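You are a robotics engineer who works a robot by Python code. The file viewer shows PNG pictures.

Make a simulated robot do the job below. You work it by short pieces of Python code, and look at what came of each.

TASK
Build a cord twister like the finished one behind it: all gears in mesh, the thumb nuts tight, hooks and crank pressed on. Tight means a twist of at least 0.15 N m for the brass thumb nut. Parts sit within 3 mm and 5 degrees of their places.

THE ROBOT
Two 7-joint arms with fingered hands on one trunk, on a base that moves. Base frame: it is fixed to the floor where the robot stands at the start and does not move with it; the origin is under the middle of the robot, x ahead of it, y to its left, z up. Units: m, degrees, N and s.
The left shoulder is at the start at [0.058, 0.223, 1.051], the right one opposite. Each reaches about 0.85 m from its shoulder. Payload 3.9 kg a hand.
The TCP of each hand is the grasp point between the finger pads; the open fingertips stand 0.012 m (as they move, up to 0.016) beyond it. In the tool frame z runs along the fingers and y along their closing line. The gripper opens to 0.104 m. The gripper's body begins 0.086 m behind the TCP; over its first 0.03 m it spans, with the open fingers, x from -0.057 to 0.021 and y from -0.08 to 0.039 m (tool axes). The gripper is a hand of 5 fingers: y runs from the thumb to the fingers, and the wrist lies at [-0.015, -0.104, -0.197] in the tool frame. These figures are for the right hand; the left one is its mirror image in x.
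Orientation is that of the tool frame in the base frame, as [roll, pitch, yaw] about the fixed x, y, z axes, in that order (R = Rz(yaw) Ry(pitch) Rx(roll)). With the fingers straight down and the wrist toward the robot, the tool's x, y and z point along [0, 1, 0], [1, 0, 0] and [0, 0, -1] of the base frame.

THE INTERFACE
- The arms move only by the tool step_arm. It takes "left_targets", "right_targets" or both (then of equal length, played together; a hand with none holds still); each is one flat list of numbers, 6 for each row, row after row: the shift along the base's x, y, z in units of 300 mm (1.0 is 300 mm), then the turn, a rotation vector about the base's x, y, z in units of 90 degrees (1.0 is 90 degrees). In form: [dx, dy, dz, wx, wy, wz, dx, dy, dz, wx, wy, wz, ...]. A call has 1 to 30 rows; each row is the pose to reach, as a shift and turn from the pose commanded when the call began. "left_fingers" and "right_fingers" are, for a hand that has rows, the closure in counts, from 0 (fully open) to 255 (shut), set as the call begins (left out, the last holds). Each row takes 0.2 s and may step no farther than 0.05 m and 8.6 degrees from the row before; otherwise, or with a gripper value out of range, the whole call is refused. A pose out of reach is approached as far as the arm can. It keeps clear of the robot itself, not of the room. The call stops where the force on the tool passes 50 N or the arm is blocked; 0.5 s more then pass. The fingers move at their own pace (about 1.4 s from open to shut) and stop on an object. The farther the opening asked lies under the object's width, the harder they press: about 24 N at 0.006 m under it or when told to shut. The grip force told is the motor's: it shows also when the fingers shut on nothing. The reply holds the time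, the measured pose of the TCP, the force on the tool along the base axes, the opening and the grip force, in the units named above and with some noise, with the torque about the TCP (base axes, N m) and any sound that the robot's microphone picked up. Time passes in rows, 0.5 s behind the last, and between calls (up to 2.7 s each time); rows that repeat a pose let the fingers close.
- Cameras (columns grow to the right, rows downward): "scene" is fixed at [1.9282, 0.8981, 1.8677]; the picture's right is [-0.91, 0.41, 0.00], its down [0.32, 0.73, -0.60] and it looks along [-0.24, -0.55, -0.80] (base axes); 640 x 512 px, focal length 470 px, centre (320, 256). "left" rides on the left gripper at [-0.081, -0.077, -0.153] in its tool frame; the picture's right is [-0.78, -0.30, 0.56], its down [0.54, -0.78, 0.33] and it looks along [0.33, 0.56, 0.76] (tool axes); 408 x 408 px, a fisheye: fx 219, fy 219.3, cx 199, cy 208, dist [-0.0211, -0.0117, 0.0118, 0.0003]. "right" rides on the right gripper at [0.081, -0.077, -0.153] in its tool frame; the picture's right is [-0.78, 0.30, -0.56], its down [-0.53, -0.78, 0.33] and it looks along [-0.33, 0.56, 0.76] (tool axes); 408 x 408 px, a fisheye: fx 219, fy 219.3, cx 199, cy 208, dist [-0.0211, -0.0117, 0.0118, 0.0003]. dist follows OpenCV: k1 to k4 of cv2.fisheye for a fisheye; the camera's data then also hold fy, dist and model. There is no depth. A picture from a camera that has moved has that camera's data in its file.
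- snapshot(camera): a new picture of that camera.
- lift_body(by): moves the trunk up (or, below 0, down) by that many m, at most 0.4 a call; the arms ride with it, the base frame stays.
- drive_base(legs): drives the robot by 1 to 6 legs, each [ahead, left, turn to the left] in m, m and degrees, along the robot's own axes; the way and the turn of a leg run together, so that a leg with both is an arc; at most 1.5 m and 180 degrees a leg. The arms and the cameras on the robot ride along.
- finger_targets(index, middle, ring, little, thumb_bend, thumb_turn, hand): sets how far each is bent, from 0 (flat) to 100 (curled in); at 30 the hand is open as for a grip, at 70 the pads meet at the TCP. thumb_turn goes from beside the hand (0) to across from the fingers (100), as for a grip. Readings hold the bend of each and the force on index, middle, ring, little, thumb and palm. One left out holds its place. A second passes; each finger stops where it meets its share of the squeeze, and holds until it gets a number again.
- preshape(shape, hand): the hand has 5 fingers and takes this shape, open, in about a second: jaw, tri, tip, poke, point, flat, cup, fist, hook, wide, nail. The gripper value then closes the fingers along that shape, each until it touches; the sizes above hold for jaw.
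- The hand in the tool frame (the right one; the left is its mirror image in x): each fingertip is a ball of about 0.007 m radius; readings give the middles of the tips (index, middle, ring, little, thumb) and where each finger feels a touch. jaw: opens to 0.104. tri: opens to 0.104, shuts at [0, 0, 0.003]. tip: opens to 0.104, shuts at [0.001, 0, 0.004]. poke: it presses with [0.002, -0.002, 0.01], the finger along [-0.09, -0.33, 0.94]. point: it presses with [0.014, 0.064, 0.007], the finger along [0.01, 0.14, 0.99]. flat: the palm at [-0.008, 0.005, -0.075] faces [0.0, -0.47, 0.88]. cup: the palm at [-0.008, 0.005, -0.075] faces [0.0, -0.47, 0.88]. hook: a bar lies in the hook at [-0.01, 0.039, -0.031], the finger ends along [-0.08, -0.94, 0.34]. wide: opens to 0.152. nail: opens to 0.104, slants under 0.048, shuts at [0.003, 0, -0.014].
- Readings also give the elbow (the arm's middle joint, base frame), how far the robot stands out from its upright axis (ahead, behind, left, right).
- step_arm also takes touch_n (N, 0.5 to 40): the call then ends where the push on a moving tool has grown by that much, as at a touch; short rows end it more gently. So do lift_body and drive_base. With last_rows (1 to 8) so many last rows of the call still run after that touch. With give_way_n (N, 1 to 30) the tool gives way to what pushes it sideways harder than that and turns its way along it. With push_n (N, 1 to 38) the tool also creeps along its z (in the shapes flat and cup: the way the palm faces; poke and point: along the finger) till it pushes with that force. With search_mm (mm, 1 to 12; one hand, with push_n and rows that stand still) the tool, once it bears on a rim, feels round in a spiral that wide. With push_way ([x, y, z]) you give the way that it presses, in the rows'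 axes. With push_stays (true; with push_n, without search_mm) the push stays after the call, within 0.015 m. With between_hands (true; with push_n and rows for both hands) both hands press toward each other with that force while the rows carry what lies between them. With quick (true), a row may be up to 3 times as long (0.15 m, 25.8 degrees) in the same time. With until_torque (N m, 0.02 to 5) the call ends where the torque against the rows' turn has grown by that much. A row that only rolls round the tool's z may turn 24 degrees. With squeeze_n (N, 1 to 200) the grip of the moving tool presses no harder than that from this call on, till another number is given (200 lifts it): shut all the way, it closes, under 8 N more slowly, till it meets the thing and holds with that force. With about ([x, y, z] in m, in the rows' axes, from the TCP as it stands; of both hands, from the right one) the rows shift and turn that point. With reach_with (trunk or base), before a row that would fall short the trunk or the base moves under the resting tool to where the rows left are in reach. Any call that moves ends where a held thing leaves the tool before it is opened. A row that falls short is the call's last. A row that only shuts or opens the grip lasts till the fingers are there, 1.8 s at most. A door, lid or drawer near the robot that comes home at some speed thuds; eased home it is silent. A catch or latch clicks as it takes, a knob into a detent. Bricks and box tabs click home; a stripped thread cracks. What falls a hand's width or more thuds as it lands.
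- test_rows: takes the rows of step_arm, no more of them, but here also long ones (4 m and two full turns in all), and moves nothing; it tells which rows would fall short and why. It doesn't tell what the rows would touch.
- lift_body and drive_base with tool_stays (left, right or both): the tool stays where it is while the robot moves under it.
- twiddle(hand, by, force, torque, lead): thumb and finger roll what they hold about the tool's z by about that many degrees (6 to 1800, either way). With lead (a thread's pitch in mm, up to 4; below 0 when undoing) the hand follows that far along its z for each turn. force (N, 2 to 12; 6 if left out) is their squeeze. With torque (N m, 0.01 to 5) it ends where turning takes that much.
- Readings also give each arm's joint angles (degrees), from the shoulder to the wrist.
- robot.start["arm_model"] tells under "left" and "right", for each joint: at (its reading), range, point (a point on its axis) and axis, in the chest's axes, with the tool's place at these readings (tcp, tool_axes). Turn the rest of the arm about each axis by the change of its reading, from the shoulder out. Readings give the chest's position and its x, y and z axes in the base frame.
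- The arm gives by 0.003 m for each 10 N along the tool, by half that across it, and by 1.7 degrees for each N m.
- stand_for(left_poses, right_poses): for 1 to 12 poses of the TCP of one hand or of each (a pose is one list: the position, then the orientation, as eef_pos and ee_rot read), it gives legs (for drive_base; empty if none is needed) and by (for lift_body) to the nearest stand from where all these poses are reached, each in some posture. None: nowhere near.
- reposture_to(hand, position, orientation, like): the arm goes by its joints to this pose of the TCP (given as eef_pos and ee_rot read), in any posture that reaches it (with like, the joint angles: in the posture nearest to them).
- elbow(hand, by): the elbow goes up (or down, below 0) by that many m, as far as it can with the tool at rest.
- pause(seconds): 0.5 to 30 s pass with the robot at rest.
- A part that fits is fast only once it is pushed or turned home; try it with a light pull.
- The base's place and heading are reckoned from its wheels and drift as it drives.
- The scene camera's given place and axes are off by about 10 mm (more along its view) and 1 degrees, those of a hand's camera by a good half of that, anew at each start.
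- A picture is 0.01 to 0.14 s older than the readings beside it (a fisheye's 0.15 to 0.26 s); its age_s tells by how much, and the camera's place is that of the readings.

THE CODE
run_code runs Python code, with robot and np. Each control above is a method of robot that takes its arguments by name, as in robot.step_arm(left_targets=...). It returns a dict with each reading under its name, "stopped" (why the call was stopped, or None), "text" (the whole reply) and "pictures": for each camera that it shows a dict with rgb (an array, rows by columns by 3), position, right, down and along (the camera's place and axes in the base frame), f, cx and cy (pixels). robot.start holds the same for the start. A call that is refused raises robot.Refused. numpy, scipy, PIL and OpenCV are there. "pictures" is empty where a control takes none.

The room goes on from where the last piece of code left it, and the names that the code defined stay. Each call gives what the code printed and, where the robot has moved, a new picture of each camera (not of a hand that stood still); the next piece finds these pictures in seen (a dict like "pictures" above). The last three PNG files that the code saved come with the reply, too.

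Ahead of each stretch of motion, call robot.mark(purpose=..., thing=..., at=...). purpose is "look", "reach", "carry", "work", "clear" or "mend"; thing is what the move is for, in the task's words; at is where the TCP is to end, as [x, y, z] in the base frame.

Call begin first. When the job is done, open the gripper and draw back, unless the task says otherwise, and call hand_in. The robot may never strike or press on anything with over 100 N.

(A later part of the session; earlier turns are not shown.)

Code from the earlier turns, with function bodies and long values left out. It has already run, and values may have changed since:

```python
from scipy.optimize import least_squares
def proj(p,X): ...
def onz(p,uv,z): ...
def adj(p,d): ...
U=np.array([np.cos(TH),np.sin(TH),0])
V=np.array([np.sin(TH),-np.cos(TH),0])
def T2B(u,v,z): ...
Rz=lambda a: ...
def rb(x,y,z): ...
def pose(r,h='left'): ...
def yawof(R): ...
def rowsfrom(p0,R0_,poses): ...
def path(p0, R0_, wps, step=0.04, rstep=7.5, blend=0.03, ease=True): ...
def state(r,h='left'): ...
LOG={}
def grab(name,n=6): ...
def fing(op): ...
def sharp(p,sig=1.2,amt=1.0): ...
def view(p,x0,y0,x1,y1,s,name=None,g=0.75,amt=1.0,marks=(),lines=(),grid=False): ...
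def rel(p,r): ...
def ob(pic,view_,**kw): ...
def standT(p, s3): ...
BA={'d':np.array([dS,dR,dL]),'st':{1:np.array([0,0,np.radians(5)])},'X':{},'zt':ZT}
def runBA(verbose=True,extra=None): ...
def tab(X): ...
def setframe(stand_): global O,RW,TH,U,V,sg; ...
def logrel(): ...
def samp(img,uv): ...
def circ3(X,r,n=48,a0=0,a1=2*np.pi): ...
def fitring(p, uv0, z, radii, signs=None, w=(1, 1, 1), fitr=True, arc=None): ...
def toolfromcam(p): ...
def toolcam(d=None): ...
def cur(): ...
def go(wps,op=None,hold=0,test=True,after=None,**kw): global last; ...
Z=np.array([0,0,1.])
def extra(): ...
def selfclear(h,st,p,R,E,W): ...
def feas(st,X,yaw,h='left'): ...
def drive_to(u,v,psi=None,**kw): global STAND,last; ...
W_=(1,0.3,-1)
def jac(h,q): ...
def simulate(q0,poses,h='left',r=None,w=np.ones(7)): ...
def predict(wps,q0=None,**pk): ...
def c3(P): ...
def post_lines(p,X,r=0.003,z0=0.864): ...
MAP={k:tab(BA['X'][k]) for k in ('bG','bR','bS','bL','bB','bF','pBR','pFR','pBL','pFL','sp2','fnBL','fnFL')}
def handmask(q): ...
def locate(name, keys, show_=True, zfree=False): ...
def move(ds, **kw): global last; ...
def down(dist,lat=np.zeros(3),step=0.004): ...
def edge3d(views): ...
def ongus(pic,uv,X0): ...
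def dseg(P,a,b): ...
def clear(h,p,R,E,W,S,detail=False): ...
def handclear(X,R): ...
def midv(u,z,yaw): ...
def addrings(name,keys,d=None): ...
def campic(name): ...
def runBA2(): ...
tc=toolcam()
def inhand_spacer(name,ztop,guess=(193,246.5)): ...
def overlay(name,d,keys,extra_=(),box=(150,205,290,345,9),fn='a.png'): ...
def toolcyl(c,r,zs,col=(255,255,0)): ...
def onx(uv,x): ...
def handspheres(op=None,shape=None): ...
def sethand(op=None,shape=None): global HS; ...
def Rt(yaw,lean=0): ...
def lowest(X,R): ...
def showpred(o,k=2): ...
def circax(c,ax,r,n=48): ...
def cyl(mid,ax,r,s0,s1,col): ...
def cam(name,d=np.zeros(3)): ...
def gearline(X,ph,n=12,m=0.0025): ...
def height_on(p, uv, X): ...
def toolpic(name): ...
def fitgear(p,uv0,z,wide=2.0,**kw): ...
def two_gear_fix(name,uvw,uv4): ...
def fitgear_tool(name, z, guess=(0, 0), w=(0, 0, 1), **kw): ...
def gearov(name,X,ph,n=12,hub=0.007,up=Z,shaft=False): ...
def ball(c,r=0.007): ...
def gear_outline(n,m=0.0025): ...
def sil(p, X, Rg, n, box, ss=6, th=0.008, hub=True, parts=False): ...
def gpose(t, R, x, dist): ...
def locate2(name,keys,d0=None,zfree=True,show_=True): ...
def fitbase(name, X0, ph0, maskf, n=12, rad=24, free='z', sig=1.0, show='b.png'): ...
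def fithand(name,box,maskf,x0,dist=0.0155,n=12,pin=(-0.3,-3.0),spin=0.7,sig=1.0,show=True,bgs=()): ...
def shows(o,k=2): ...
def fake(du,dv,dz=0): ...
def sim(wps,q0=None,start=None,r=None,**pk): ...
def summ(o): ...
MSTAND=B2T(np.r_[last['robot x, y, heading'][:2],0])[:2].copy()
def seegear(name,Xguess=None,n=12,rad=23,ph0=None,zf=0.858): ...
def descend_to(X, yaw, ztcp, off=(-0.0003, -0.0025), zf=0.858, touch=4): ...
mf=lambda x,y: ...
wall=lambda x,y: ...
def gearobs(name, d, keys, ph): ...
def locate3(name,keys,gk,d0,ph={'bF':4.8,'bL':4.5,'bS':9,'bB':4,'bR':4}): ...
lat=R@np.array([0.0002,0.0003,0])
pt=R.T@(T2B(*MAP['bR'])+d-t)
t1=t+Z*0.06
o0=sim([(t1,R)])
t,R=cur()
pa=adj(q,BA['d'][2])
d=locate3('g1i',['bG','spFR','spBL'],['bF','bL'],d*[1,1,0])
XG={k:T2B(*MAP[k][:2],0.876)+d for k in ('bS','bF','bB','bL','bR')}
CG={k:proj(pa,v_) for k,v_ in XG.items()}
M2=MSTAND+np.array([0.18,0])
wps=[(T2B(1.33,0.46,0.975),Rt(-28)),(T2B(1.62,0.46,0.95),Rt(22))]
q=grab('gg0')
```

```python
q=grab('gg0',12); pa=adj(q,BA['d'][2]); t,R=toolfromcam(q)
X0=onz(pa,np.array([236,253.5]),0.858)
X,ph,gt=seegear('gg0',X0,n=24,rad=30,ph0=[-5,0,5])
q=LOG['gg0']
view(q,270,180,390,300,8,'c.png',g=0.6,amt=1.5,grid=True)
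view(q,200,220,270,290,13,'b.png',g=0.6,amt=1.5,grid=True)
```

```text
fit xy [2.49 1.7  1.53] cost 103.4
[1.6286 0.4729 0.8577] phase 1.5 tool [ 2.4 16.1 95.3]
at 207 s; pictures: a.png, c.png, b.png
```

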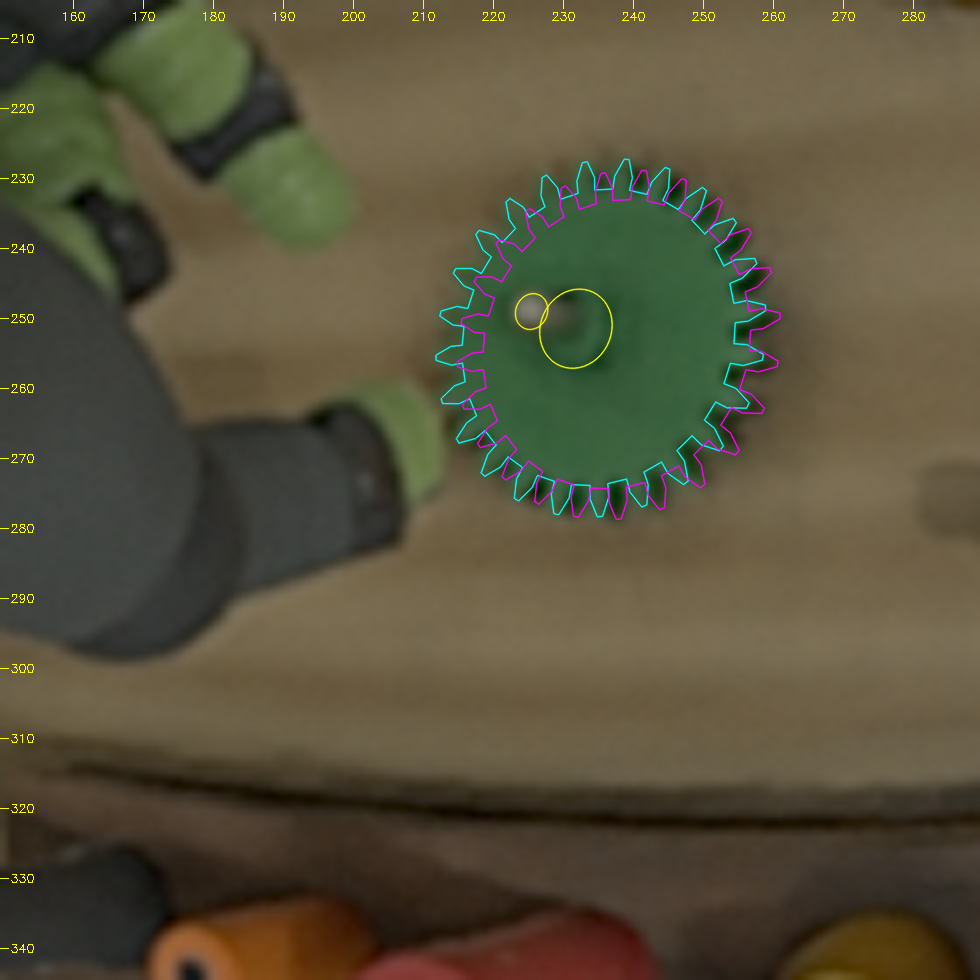

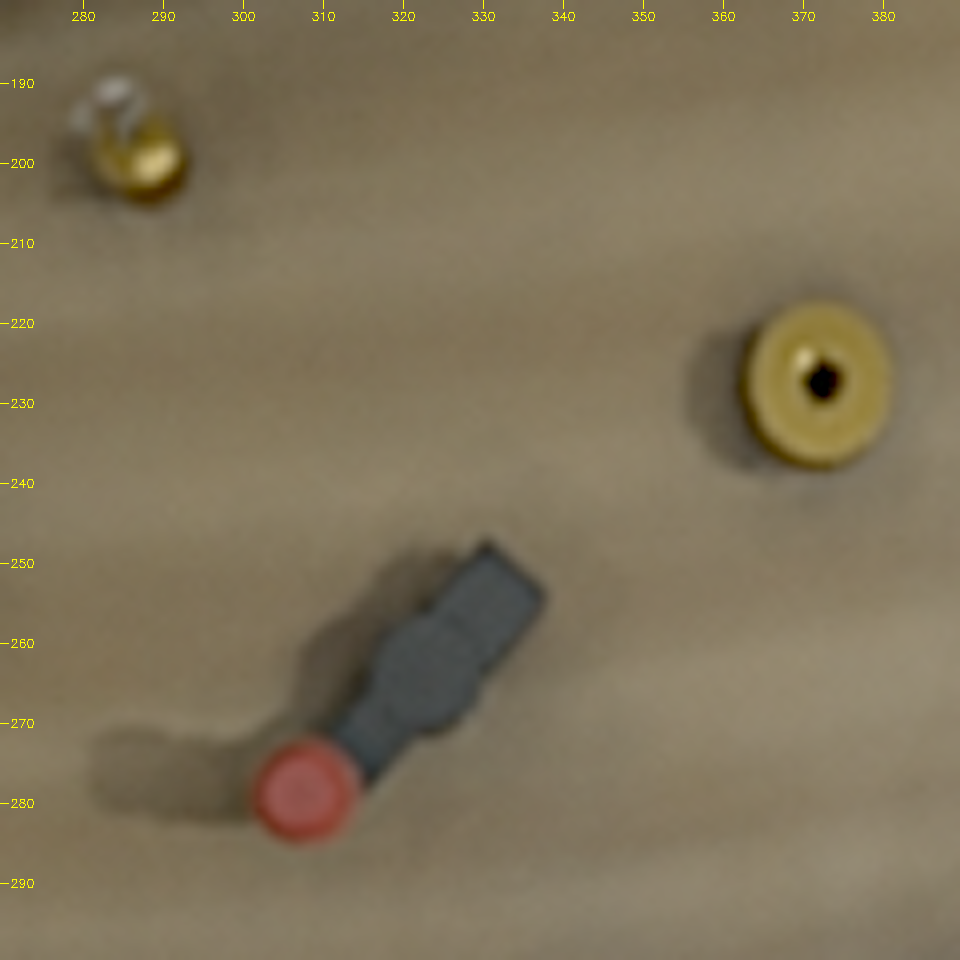

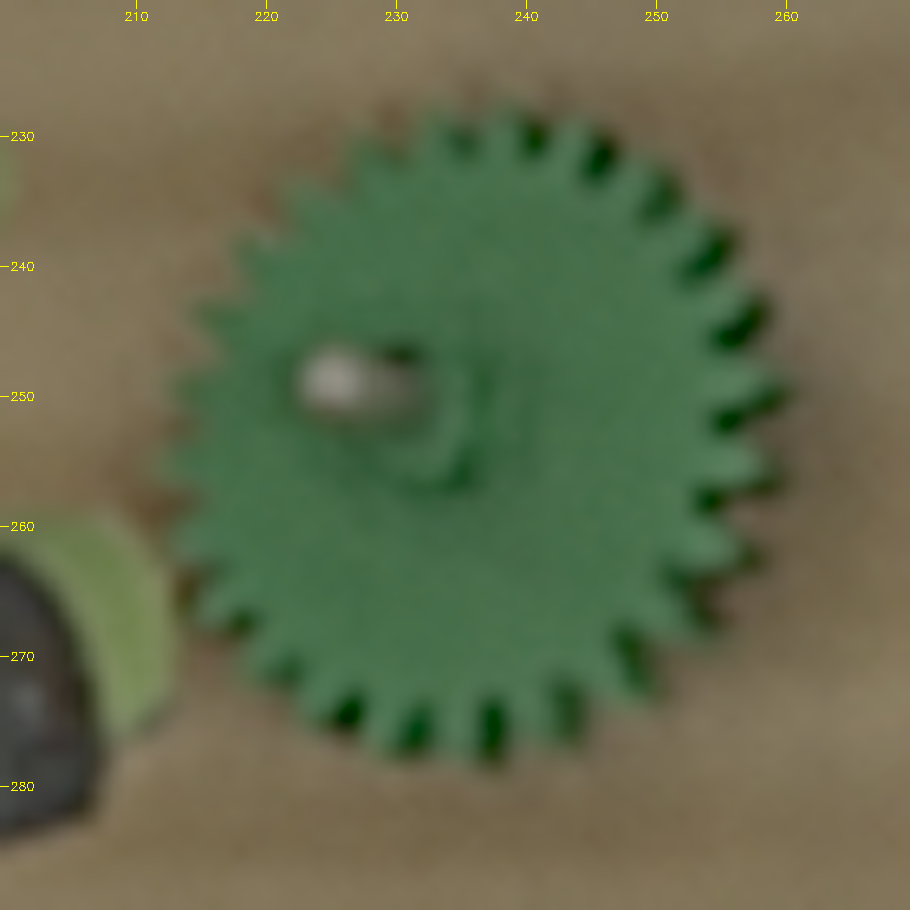

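```python
CRANK_PIC='gg0'
R2=Rt(22); tg=X-R2@np.array([0.0002,-0.002,0]); tg[2]=0.906
go([(tg+Z*0.012,R2),(tg,R2)],step=0.02)
X,ph,gt=seegear('gg1',X,n=24,rad=36,ph0=[ph])
descend_to(X,22,0.878,off=(0.0002,-0.002))
t,R=cur()
X1,ph1,gt=seegear('gg2',t+R@np.array([0.0002,-0.002,0.02]),ph0=[ph],rad=42,n=24)
```

```text
t 208.2 stopped None | tcp [1.6294 0.4776 0.9074] yaw 22.0 tilt 0.14 elbow [1.557 0.117 1.262] q [92.7, 110.1, -126.2, 71.6, 76.2, -23.9, 35.7] clear sign 311 wall 34 chest z 1.2791
   F(u,v,z) [ 0.2  0.3 -0.2] M [-0.01, 0.0, 0.01] open 0.0203 grip 0.1 ff [0.1, 0.1, 0.0, 0.0, 0.0, 0.0] bend [62.0, 93.0, 95.0, 96.0, 63.0, 100.0]
    ["left joints allow a turn about the tool's z of: [0.0, -110.0]"]
   cam tcp [1.6288 0.4756 0.9064] yaw 22.0 z axis [ 0.0005 -0.0024 -1.    ]
fit xy [-0.01 -0.13  1.43] cost 143.5
[1.6286 0.4728 0.8575] phase 1.4 tool [ 1.  -2.7 48.9]
t 210.5 stopped None | tcp [1.6278 0.4747 0.8789] yaw 21.9 tilt 0.10 elbow [1.551 0.133 1.26 ] q [94.0, 106.5, -135.1, 68.5, 76.9, -17.6, 39.8] clear sign 311 wall 37 chest z 1.2791
   F(u,v,z) [-0.5  0.2  0.5] M [0.0, 0.02, 0.04] open 0.0203 grip 0.1 ff [0.0, 0.1, 0.1, 0.1, 0.0, 0.0] bend [62.0, 93.0, 95.0, 96.0, 63.0, 100.0]
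    ["left joints allow a turn about the tool's z of: [0.0, 0.0]"]
   cam tcp [1.6296 0.4747 0.8764] dz read -28.5
fit xy [-0.28  0.59  1.53] cost 123.3
[1.6287 0.4734 0.8568] phase 1.5 tool [-0.3 -1.6 19.7]
at 211 s; pictures: scene, left, b.png, a.png
```

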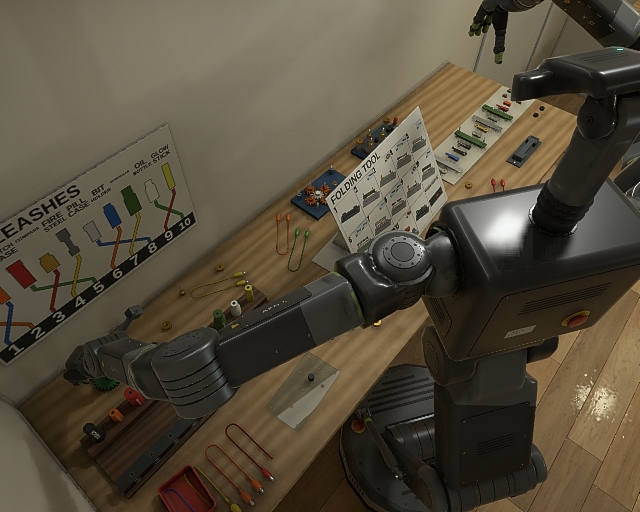

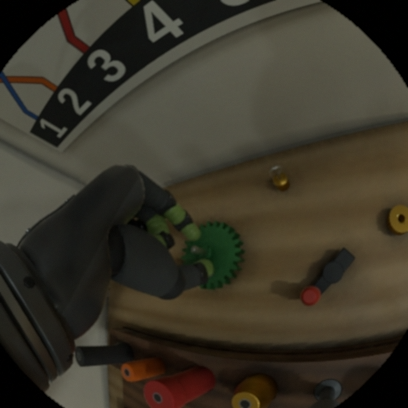

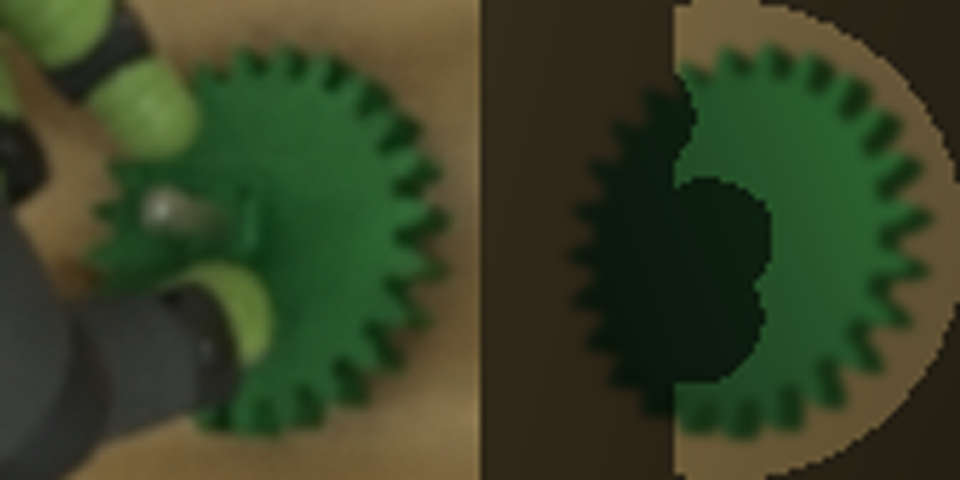

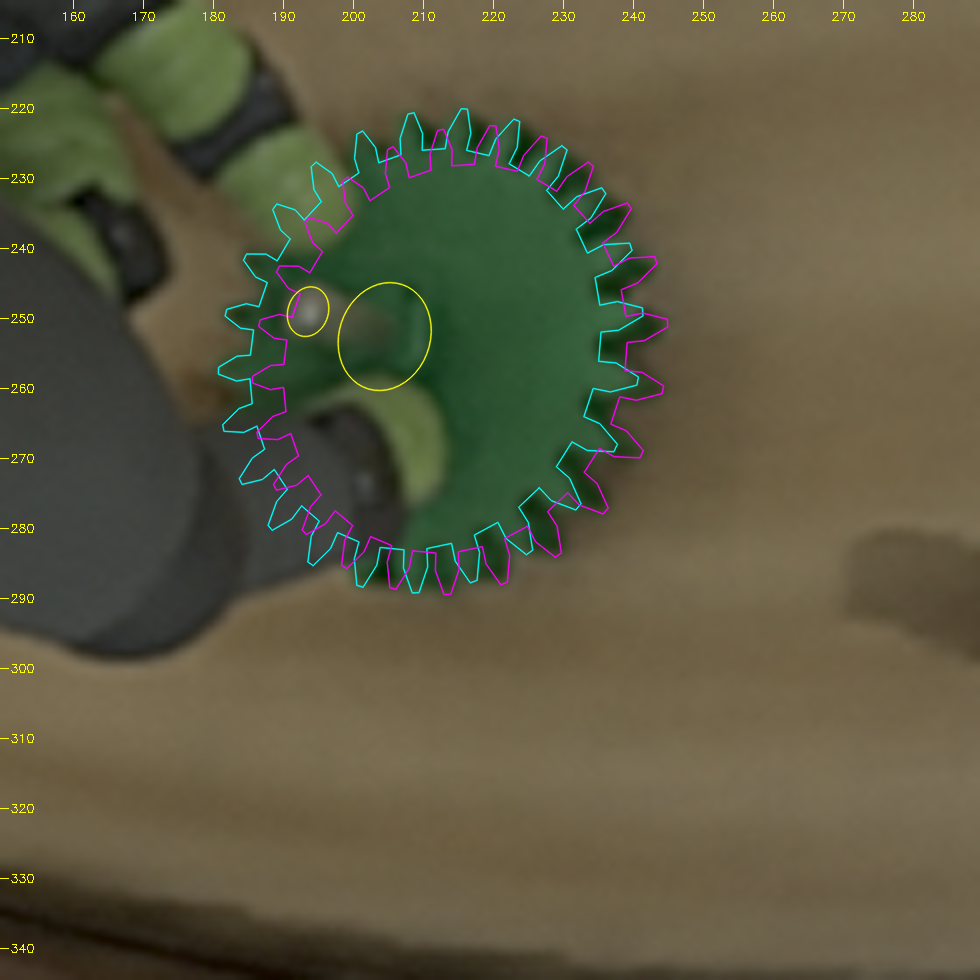

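```python
last=robot.step_arm(left_targets=[0.0]*6,left_fingers=255,squeeze_n=5); state(last); print(last['left_fingertips'])
ff=last['left_finger forces']
assert ff[0]>3 and ff[4]>3
t,R=cur(); R2=Rt(-81)
robot.mark(purpose="carry",thing="green gear",at=list(T2B(0.8284,0.4606,0.895)))
wps=[(t+Z*0.012,R),(t+Z*0.085-V*0.005,R),(T2B(1.40,0.46,0.975),Rt(-15)),(T2B(1.15,0.455,0.965),Rt(-65))]
print(summ(sim(wps))); go(wps,blend=0.03,step=0.045)
q=grab('gg3'); view(q,150,190,290,340,6,'a.png',g=0.7,amt=1.2,grid=True)
```

```text
t 212.0 stopped None | tcp [1.6283 0.4747 0.8793] yaw 21.9 tilt 0.14 elbow [1.551 0.133 1.26 ] q [94.0, 106.5, -135.0, 68.4, 77.2, -17.7, 39.5] clear sign 311 wall 37 chest z 1.2791
   F(u,v,z) [-0.7 -0.1 -0.1] M [0.02, -0.01, -0.02] open 0.0022 grip 4.8 ff [5.7, 0.1, 0.1, 0.0, 5.6, 0.0] bend [68.0, 96.0, 98.0, 99.0, 70.0, 100.0]
    ["left joints allow a turn about the tool's z of: [0.0, 0.0]", 'left_mean force: [-0.14, 0.17, 0.28]', 'left_touch: [[-0.0002, 0.0042, 0.0036], -, -, -, [-0.0002, -0.0033, 0.0035]]']
[[-0.002, 0.0082, 0.0045], [0.0088, -0.0026, -0.0522], [0.0249, -0.0072, -0.0599], [0.0355, -0.0073, -0.0659], [-0.0005, -0.0082, 0.0037]]
sign 97 wall 37 self 286 err 0.000 lim 18 endq [  87   83 -108  102   94  -33  -15]
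t 215.7 stopped None | tcp [1.1461 0.4562 0.966 ] yaw -65.3 tilt 0.28 elbow [1.472 0.249 1.272] q [88.2, 82.8, -109.1, 102.7, 95.1, -33.2, -15.6] clear sign 96 wall 39 chest z 1.2806
   F(u,v,z) [ 0.6  1.  -0.3] M [-0.01, 0.03, -0.04] open 0.0 grip 4.6 ff [5.3, 0.0, 0.0, 0.0, 5.3, 0.1] bend [67.0, 100.0, 100.0, 100.0, 70.0, 100.0]
    ["left joints allow a turn about the tool's z of: [160.0, 0.0]", 'left_touch: [[-0.0005, 0.0029, 0.0038], -, -, -, [0.0002, -0.0032, 0.0045]]']
   cam tcp [1.1472 0.4554 0.9653] yaw -65.3 z axis [-0.0022 -0.0039 -1.    ]
at 216 s; pictures: scene, left, a.png
```

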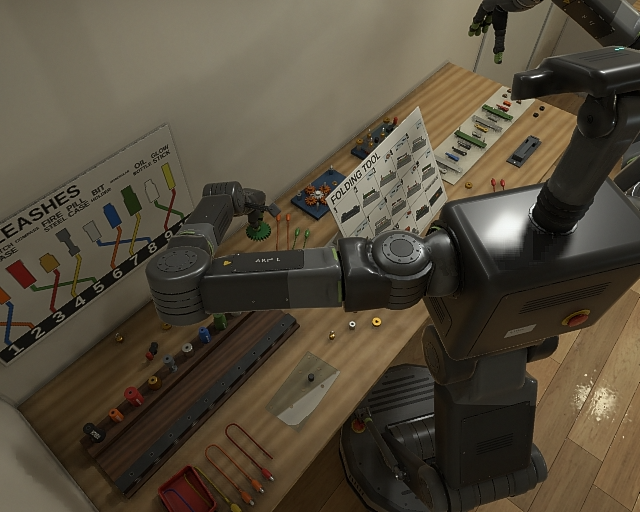

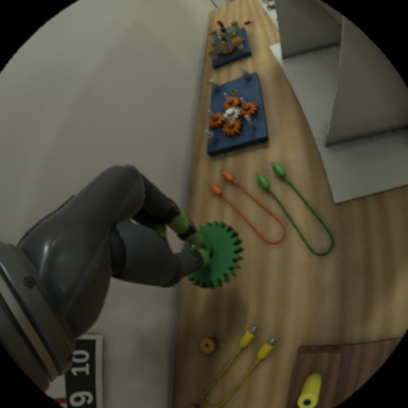

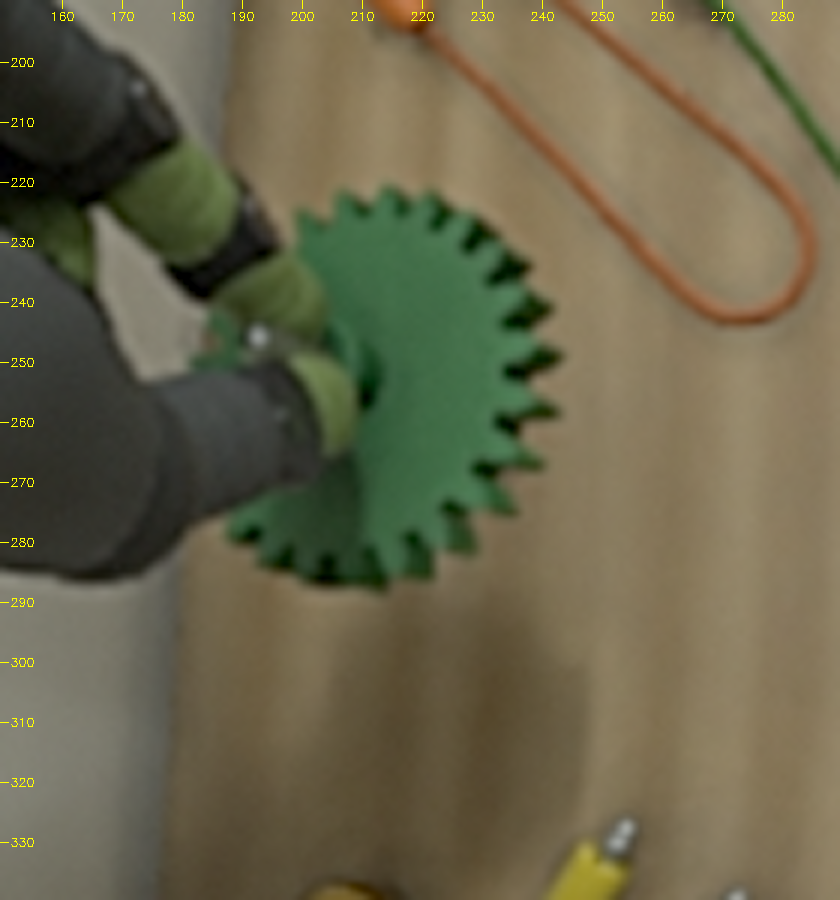

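```python
q=LOG['gg3']; pa=adj(q,BA['d'][2]); tips=q['tips']; c0,c4=proj(tc,tips[0]),proj(tc,tips[4])
boxg=(185,214,252,295)
mf=lambda x,y:(np.hypot(x-c0[0],y-c0[1])>11)&(np.hypot(x-c4[0],y-c4[1])>11)&((x>205)|((y>277)&(x>187))|((y<230)&(x>198)))&(np.hypot(x-206,y-252)>10)
for dist in (0.014,0.0155,0.017):
    x,X,Rg,up=fithand('gg3',boxg,mf,[[-0.3,0,0,0,p_] for p_ in (-5,0,5)],dist=dist,n=24,pin=(-0.3,0))
x,X,Rg,up=fithand('gg3',boxg,mf,[[-0.3,0,0,0,p_] for p_ in (x[4],)],dist=0.0155,n=24,pin=(-0.3,0))
G24=gear_outline(24)
view(q,170,210,260,300,10,'a.png',g=0.7,amt=1.2,lines=[proj(pa,X+G24@Rg.T),(proj(pa,X+(G24-Z*0.008)@Rg.T),(255,0,255))],grid=True)
view(q,190,60,290,170,8,'c.png',g=0.7,amt=1.2,lines=[proj(pa,gearline(T2B(*MAP[k][:2],0.876),4.5)) for k in ('bL','bF','bB')],grid=True)
```

```text
fit [-0.64 -0.3   0.77 -0.53  7.09] cost 709.6 face (tool) [ 0.1 -0.8 18. ] bottom (tool) [ 0.6 -1.1 26. ] tilt 3.6
fit [-0.19  0.16  0.88 -0.43  6.98] cost 684.7 face (tool) [ 0.7 -0.3 19.5] bottom (tool) [ 1.1 -0.5 27.5] tilt 3.4
fit [ 0.28  0.64  0.96 -0.37 -8.04] cost 687.6 face (tool) [ 1.2  0.3 21. ] bottom (tool) [ 1.7  0.1 29. ] tilt 3.2
fit [-0.11  0.09  0.79 -0.42 -8.04] cost 684.4 face (tool) [ 0.7 -0.3 19.5] bottom (tool) [ 1.1 -0.5 27.5] tilt 3.0
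at 216 s; pictures: b.png, a.png, c.png
```

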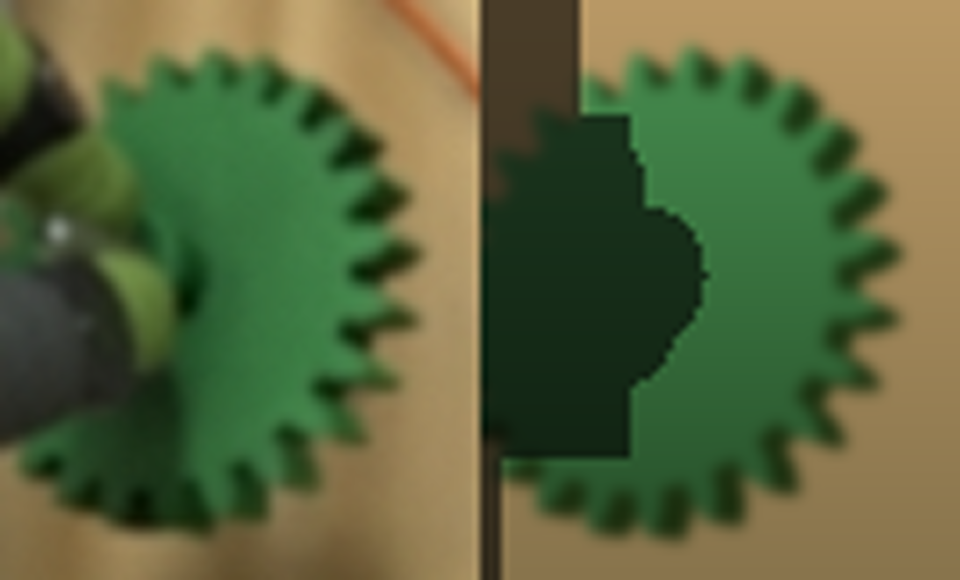

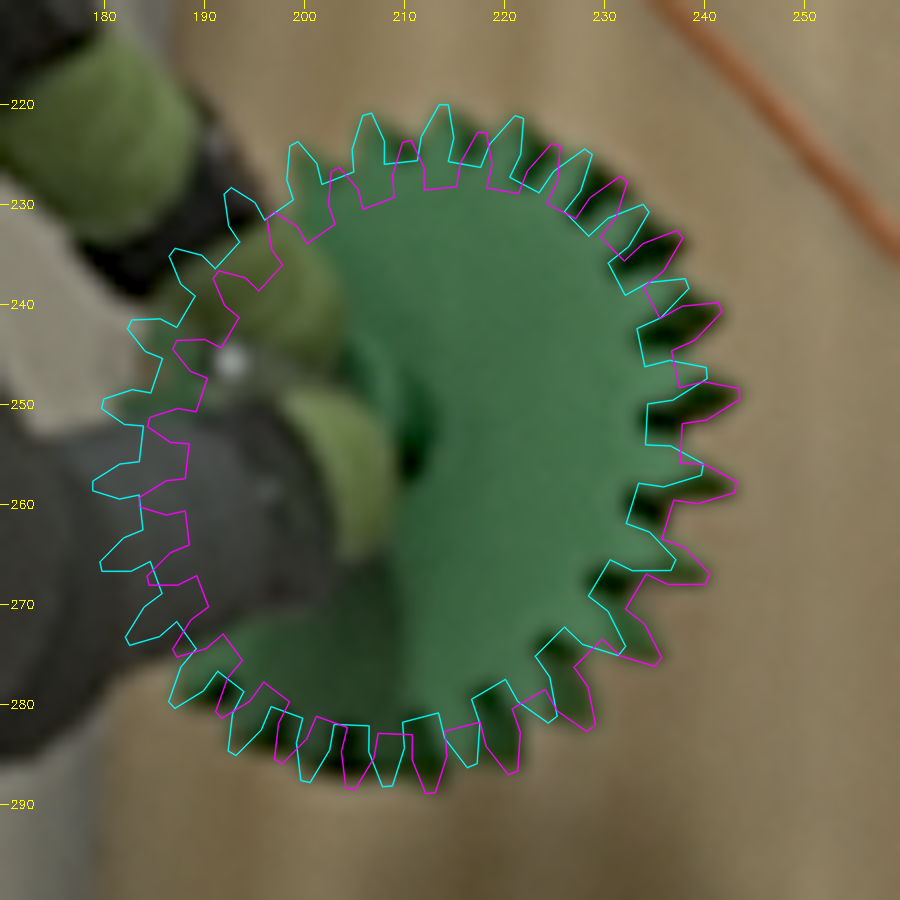

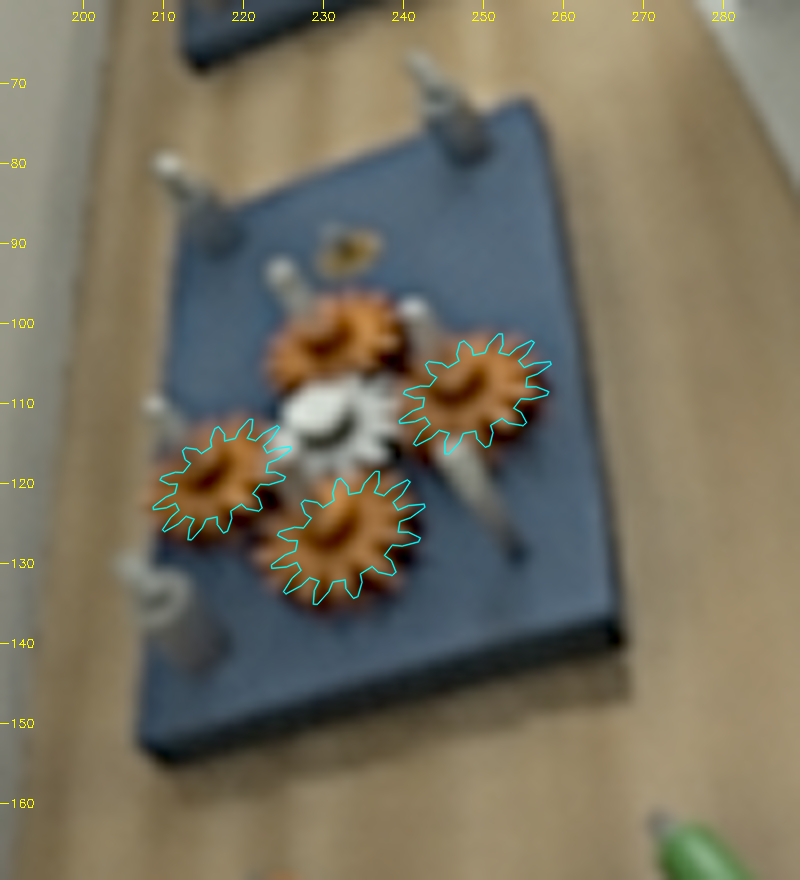

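```python
GB=np.array([0.001,-0.0005,0.0275]); R2=Rt(-83.7); d=-0.002*U+0.004*V
tg=T2B(*MAP['bG'])+d-R2@(GB*[1,1,0]); tg[2]=0.936
wps=[(T2B(0.95,0.463,0.955),Rt(-81)),(tg+Z*0.015+U*0.02,R2),(tg,R2)]
print(summ(sim(wps))); go(wps,step=0.045,blend=0.02)
q=grab('gg4'); pa=adj(q,BA['d'][2]); t,R=toolfromcam(q)
view(q,150,200,320,400,5,'a.png',g=0.7,amt=1.2,grid=True,lines=[proj(pa,gearline(T2B(*MAP[k][:2],0.876)+d,4.5)) for k in ('bL','bF','bB','bR')])
```

```text
sign 45 wall 32 self 257 err 0.000 lim 38 endq [  80   28 -101   58  108  -38  -28]
t 218.4 stopped None | tcp [0.8251 0.4642 0.9377] yaw -83.3 tilt 0.54 elbow [1.192 0.333 1.224] q [80.0, 29.2, -99.9, 60.2, 105.1, -37.6, -25.5] clear sign 46 wall 32 chest z 1.2793
   F(u,v,z) [ 0.4  0.5 -1.2] M [0.02, 0.03, -0.01] open 0.0 grip 4.9 ff [5.2, 0.0, 0.1, 0.1, 5.4, 0.0] bend [67.0, 100.0, 100.0, 100.0, 70.0, 100.0]
    ["left joints allow a turn about the tool's z of: [30.0, -10.0]", 'left_touch: [[-0.0017, 0.0032, 0.0035], -, -, -, [-0.0004, -0.0033, 0.0038]]']
   cam tcp [0.8253 0.4633 0.9362] yaw -83.3 z axis [ 0.0035 -0.0023 -1.    ]
at 218 s; pictures: scene, left, a.png
```

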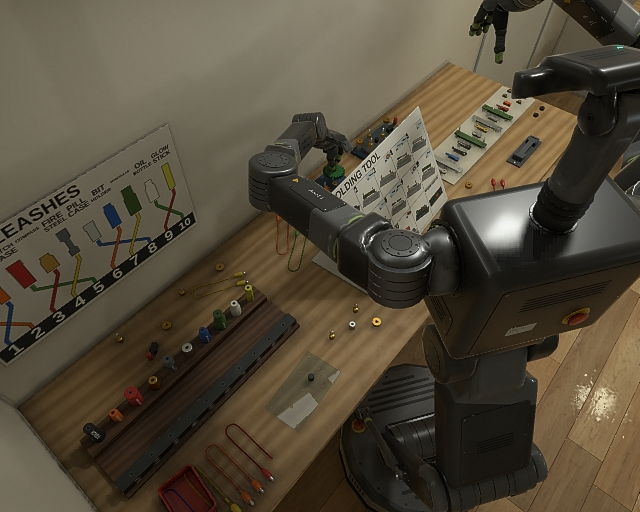

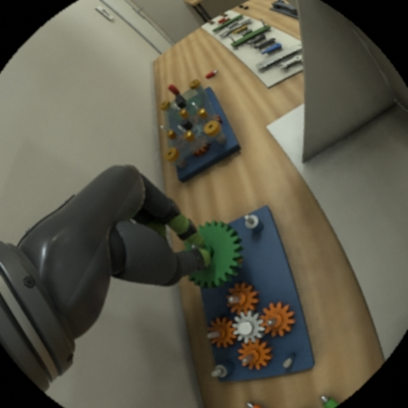

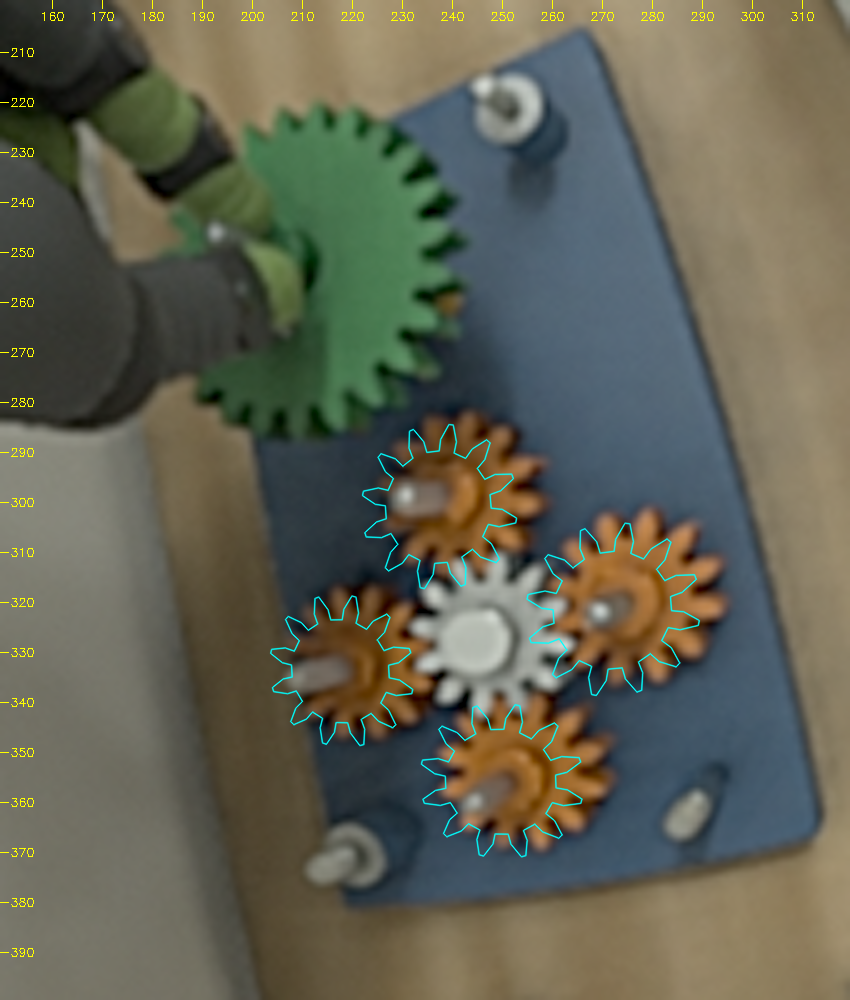

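```python
def gearobs(name,d,keys,ph,hide=(210,255,23),others=('bS','bF','bB','bL','bR')):
    pa=adj(LOG[name],BA['d'][2]); XG={k:T2B(*MAP[k][:2],0.876)+d for k in ('bS','bF','bB','bL','bR')}; CG={k:proj(pa,v_) for k,v_ in XG.items()}; out=[]
    for k in keys:
        def mk(x,y):
            m=np.hypot(x-hide[0],y-hide[1])>hide[2]
            for j in others:
                if j!=k: m&=np.hypot(x-CG[j][0],y-CG[j][1])>(19 if j=='bS' or k=='bS' else 21)
            return m
        X,p_=fitbase(name,XG[k],[ph[k]],mk,rad=23,free='xy',show=None); out.append((k,XG[k]-d,proj(pa,X))); PH[k]=p_
    return out
PH={'bF':4.8,'bL':4.5,'bS':9,'bB':4,'bR':5.5}
def locate3(name,keys,gk,d0,hide=(210,255,23),rot=True):
    pa=adj(LOG[name],BA['d'][2]); d=locate2(name,keys,d0=d0,show_=False) if len(keys)>1 else d0; obs=gearobs(name,d,gk,dict(PH),hide)
    for k in keys:
        X=T2B(*MAP[k]); uv0=proj(pa,X+d)
        if k[0]=='b': uv,_,rr=fitring(pa,uv0,X[2],[0.008],[-1],w=W_); ok=abs(rr[0]-0.0082)<0.0007
        elif k[:2]=='fn': uv,_,rr=fitring(pa,uv0,X[2],[0.0108],[-1],w=(1,0.5,-1)); ok=abs(rr[0]-0.0112)<0.0008
        else: uv,_,rr=fitring(pa,uv0,X[2],[0.007,0.003],[-1,1]); ok=abs(rr[0]-0.007)<0.0005
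        if ok: obs.append((k,X,uv))
    C0=T2B(*MAP['bR'])
    F=lambda x,X:C0+Rz(x[3])@(X-C0)+x[:3]
    x=least_squares(lambda x:np.r_[np.concatenate([(proj(pa,F(x,X))-uv)/0.2 for k,X,uv in obs]),x[2]/0.002,x[3]/(0.006 if rot else 1e-5)],np.r_[d,0],loss='soft_l1',x_scale=1e-3).x; d=x[:3]
    print('map shift',np.round([d@U*1e3,d@V*1e3,d[2]*1e3],2),'rot %.2f'%np.degrees(x[3]),{k:np.round(proj(pa,F(x,X))-uv,2).tolist() for k,X,uv in obs})
    global MF
    MF=lambda P:F(x,T2B(*P)); return d
d=locate3('gg4',['spFR','spBL'],['bF','bL','bR','bB'],-0.003*U-0.001*V,hide=(212,255,36))
pt=R.T@(MF(MAP['bG'])-t); print('pin in tool',np.round(pt*1e3,1))
view(q,150,200,320,400,5,'a.png',g=0.7,amt=1.2,grid=True,lines=[proj(pa,gearline(MF([*MAP[k][:2],0.876]),PH[k])) for k in ('bL','bF','bB','bR')]+[proj(pa,circ3(MF(MAP['bG']),0.008))])
tips=q['tips']; c0,c4=proj(tc,tips[0]),proj(tc,tips[4])
mf=lambda x,y:(np.hypot(x-c0[0],y-c0[1])>11)&(np.hypot(x-c4[0],y-c4[1])>11)&((x>205)|((y>277)&(x>187))|((y<230)&(x>198)))&(np.hypot(x-206,y-252)>10)&(np.hypot(x-238,y-299)>20)&(np.hypot(x-252,y-222)>12)
e1,e2=np.array([228,222.]),np.array([264,206.])
x,X,Rg,up=fithand('gg4',boxg,mf,[[-0.3,0,0.8,-0.4,3.6]],dist=0.0155,n=24,pin=(-0.5,0),bgs=[lambda x,y:((x-e1[0])*(e2[1]-e1[1])-(y-e1[1])*(e2[0]-e1[0])>0)|(x<200)])
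```

```text
fit xy [0.14 0.44 4.82] cost 190.5
fit xy [-0.01  0.65  4.33] cost 120.2
fit xy [0.02 0.02 5.5 ] cost 112.1
fit xy [0.19 0.29 3.35] cost 73.7
map shift [-3.27 -0.81  0.05] rot 0.24 {'bF': [0.08, -0.31], 'bL': [0.45, -0.06], 'bR': [-0.37, 0.08], 'bB': [-0.04, -0.05], 'spFR': [0.18, 0.14], 'spBL': [-0.66, 0.1]}
pin in tool [-3.6 -0.4 70.9]
fit [-0.42  0.15  0.85 -0.24  5.95] cost 642.6 face (tool) [ 0.4 -0.1 19.5] bottom (tool) [ 0.9 -0.2 27.5] tilt 3.4
at 218 s; pictures: a.png, b.png
```

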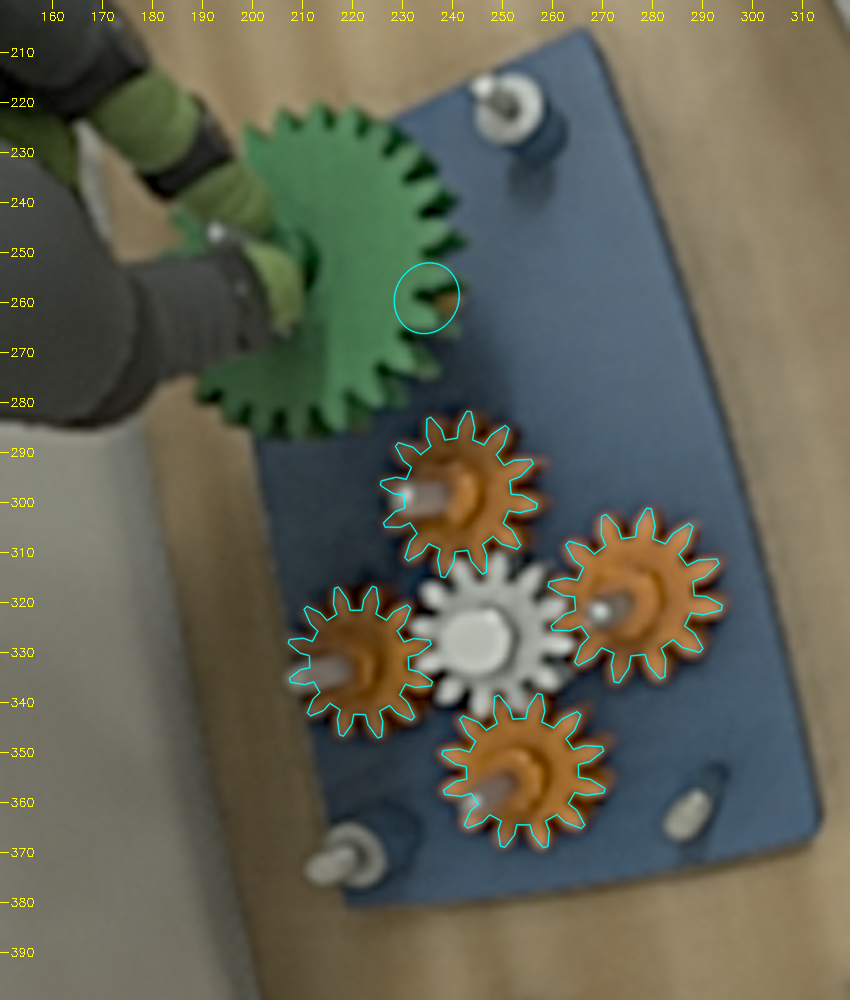

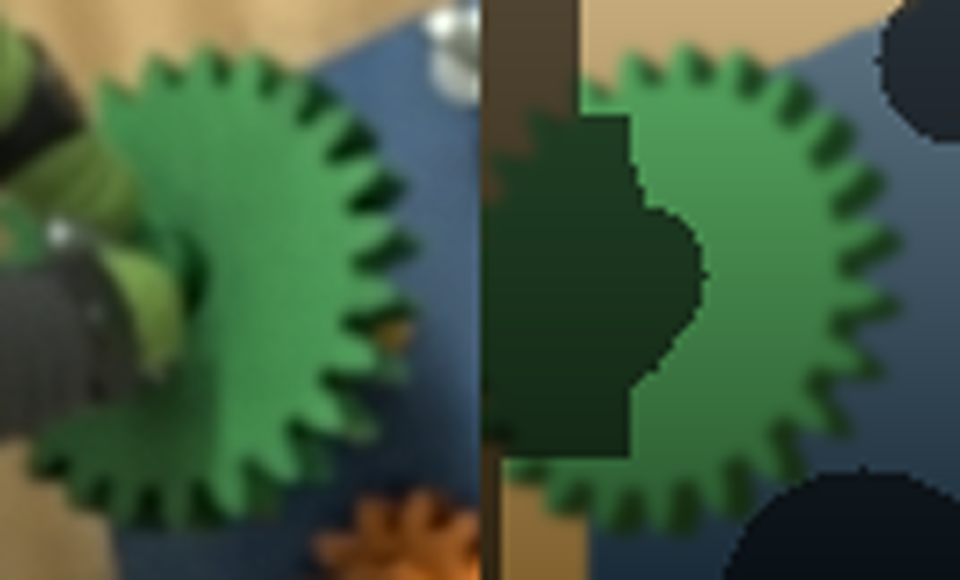

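```python
t,R=cur(); GB=np.array([0.0009,-0.0003,0.0275])
lat=R@((pt-GB)*[1,1,0]); lat[2]=0; dz=pt[2]-0.0445; w=np.array([0,0,-2.3])
move([np.r_[lat*0.7-Z*dz*0.2,w*0.6],np.r_[lat-Z*dz*0.65,w],np.r_[lat-Z*dz,w]],touch_n=3)
q=grab('gg5'); pa=adj(q,BA['d'][2]); t,R=toolfromcam(q)
d=locate3('gg5',['spFR','spBL'],['bF','bL','bR','bB'],d*[1,1,0],hide=(212,255,36))
pt=R.T@(MF(MAP['bG'])-t); print('pin in tool',np.round(pt*1e3,1))
view(q,150,200,320,400,5,'a.png',g=0.7,amt=1.2,grid=True,lines=[proj(pa,gearline(MF([*MAP[k][:2],0.876]),PH[k])) for k in ('bL','bF','bB','bR')]+[proj(pa,circ3(MF(MAP['bG']),0.008))])
cR_=proj(pa,MF([*MAP['bR'][:2],0.876])); cF_=proj(pa,MF(MAP['spFR']))
mf=lambda x,y:(np.hypot(x-c0[0],y-c0[1])>11)&(np.hypot(x-c4[0],y-c4[1])>11)&((x>205)|((y>277)&(x>187))|((y<230)&(x>198)))&(np.hypot(x-206,y-252)>10)&(np.hypot(x-cR_[0],y-cR_[1])>21)&(np.hypot(x-cF_[0]-2,y-cF_[1]-2)>13)
x,X,Rg,up=fithand('gg5',boxg,mf,[[-0.3,0,0.8,-0.4,3.6]],dist=0.0155,n=24,pin=(-0.5,0))
```

```text
t 219.9 stopped None | tcp [0.8273 0.4599 0.9109] yaw -85.5 tilt 0.14 elbow [1.187 0.33  1.206] q [76.3, 27.8, -97.7, 56.9, 106.4, -37.6, -31.3] clear sign 56 wall 36 chest z 1.2793
   F(u,v,z) [-0.2 -0.2 -1. ] M [-0.02, 0.01, 0.01] open 0.0 grip 5.0 ff [5.3, 0.1, 0.0, 0.0, 5.3, 0.0] bend [67.0, 100.0, 100.0, 100.0, 70.0, 100.0]
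    ["left joints allow a turn about the tool's z of: [30.0, -10.0]", 'left_touch: [[-0.0006, 0.0029, 0.004], -, -, -, [-0.0007, -0.0026, 0.0042]]']
   cam tcp [0.8268 0.4599 0.909 ] dz read -26.8
fit xy [-0.04  0.1   4.61] cost 226.7
fit xy [0.02 0.17 4.05] cost 127.1
fit xy [-0.39 -0.04  4.92] cost 104.1
fit xy [ 0.25 -0.05  3.51] cost 64.6
map shift [-3.08  0.9  -2.8 ] rot 0.14 {'bF': [0.08, -0.08], 'bL': [0.22, -0.07], 'bR': [-0.02, 0.42], 'bB': [-0.11, -0.16], 'spFR': [0.02, 0.02], 'spBL': [-0.23, 0.06]}
pin in tool [ 1.6  1.6 46.7]
fit [-0.62 -0.09  0.68 -0.18  3.84] cost 1231.9 face (tool) [ 0.1 -0.3 19.5] bottom (tool) [ 0.4 -0.4 27.5] tilt 2.6
at 220 s; pictures: scene, left, a.png, b.png
```

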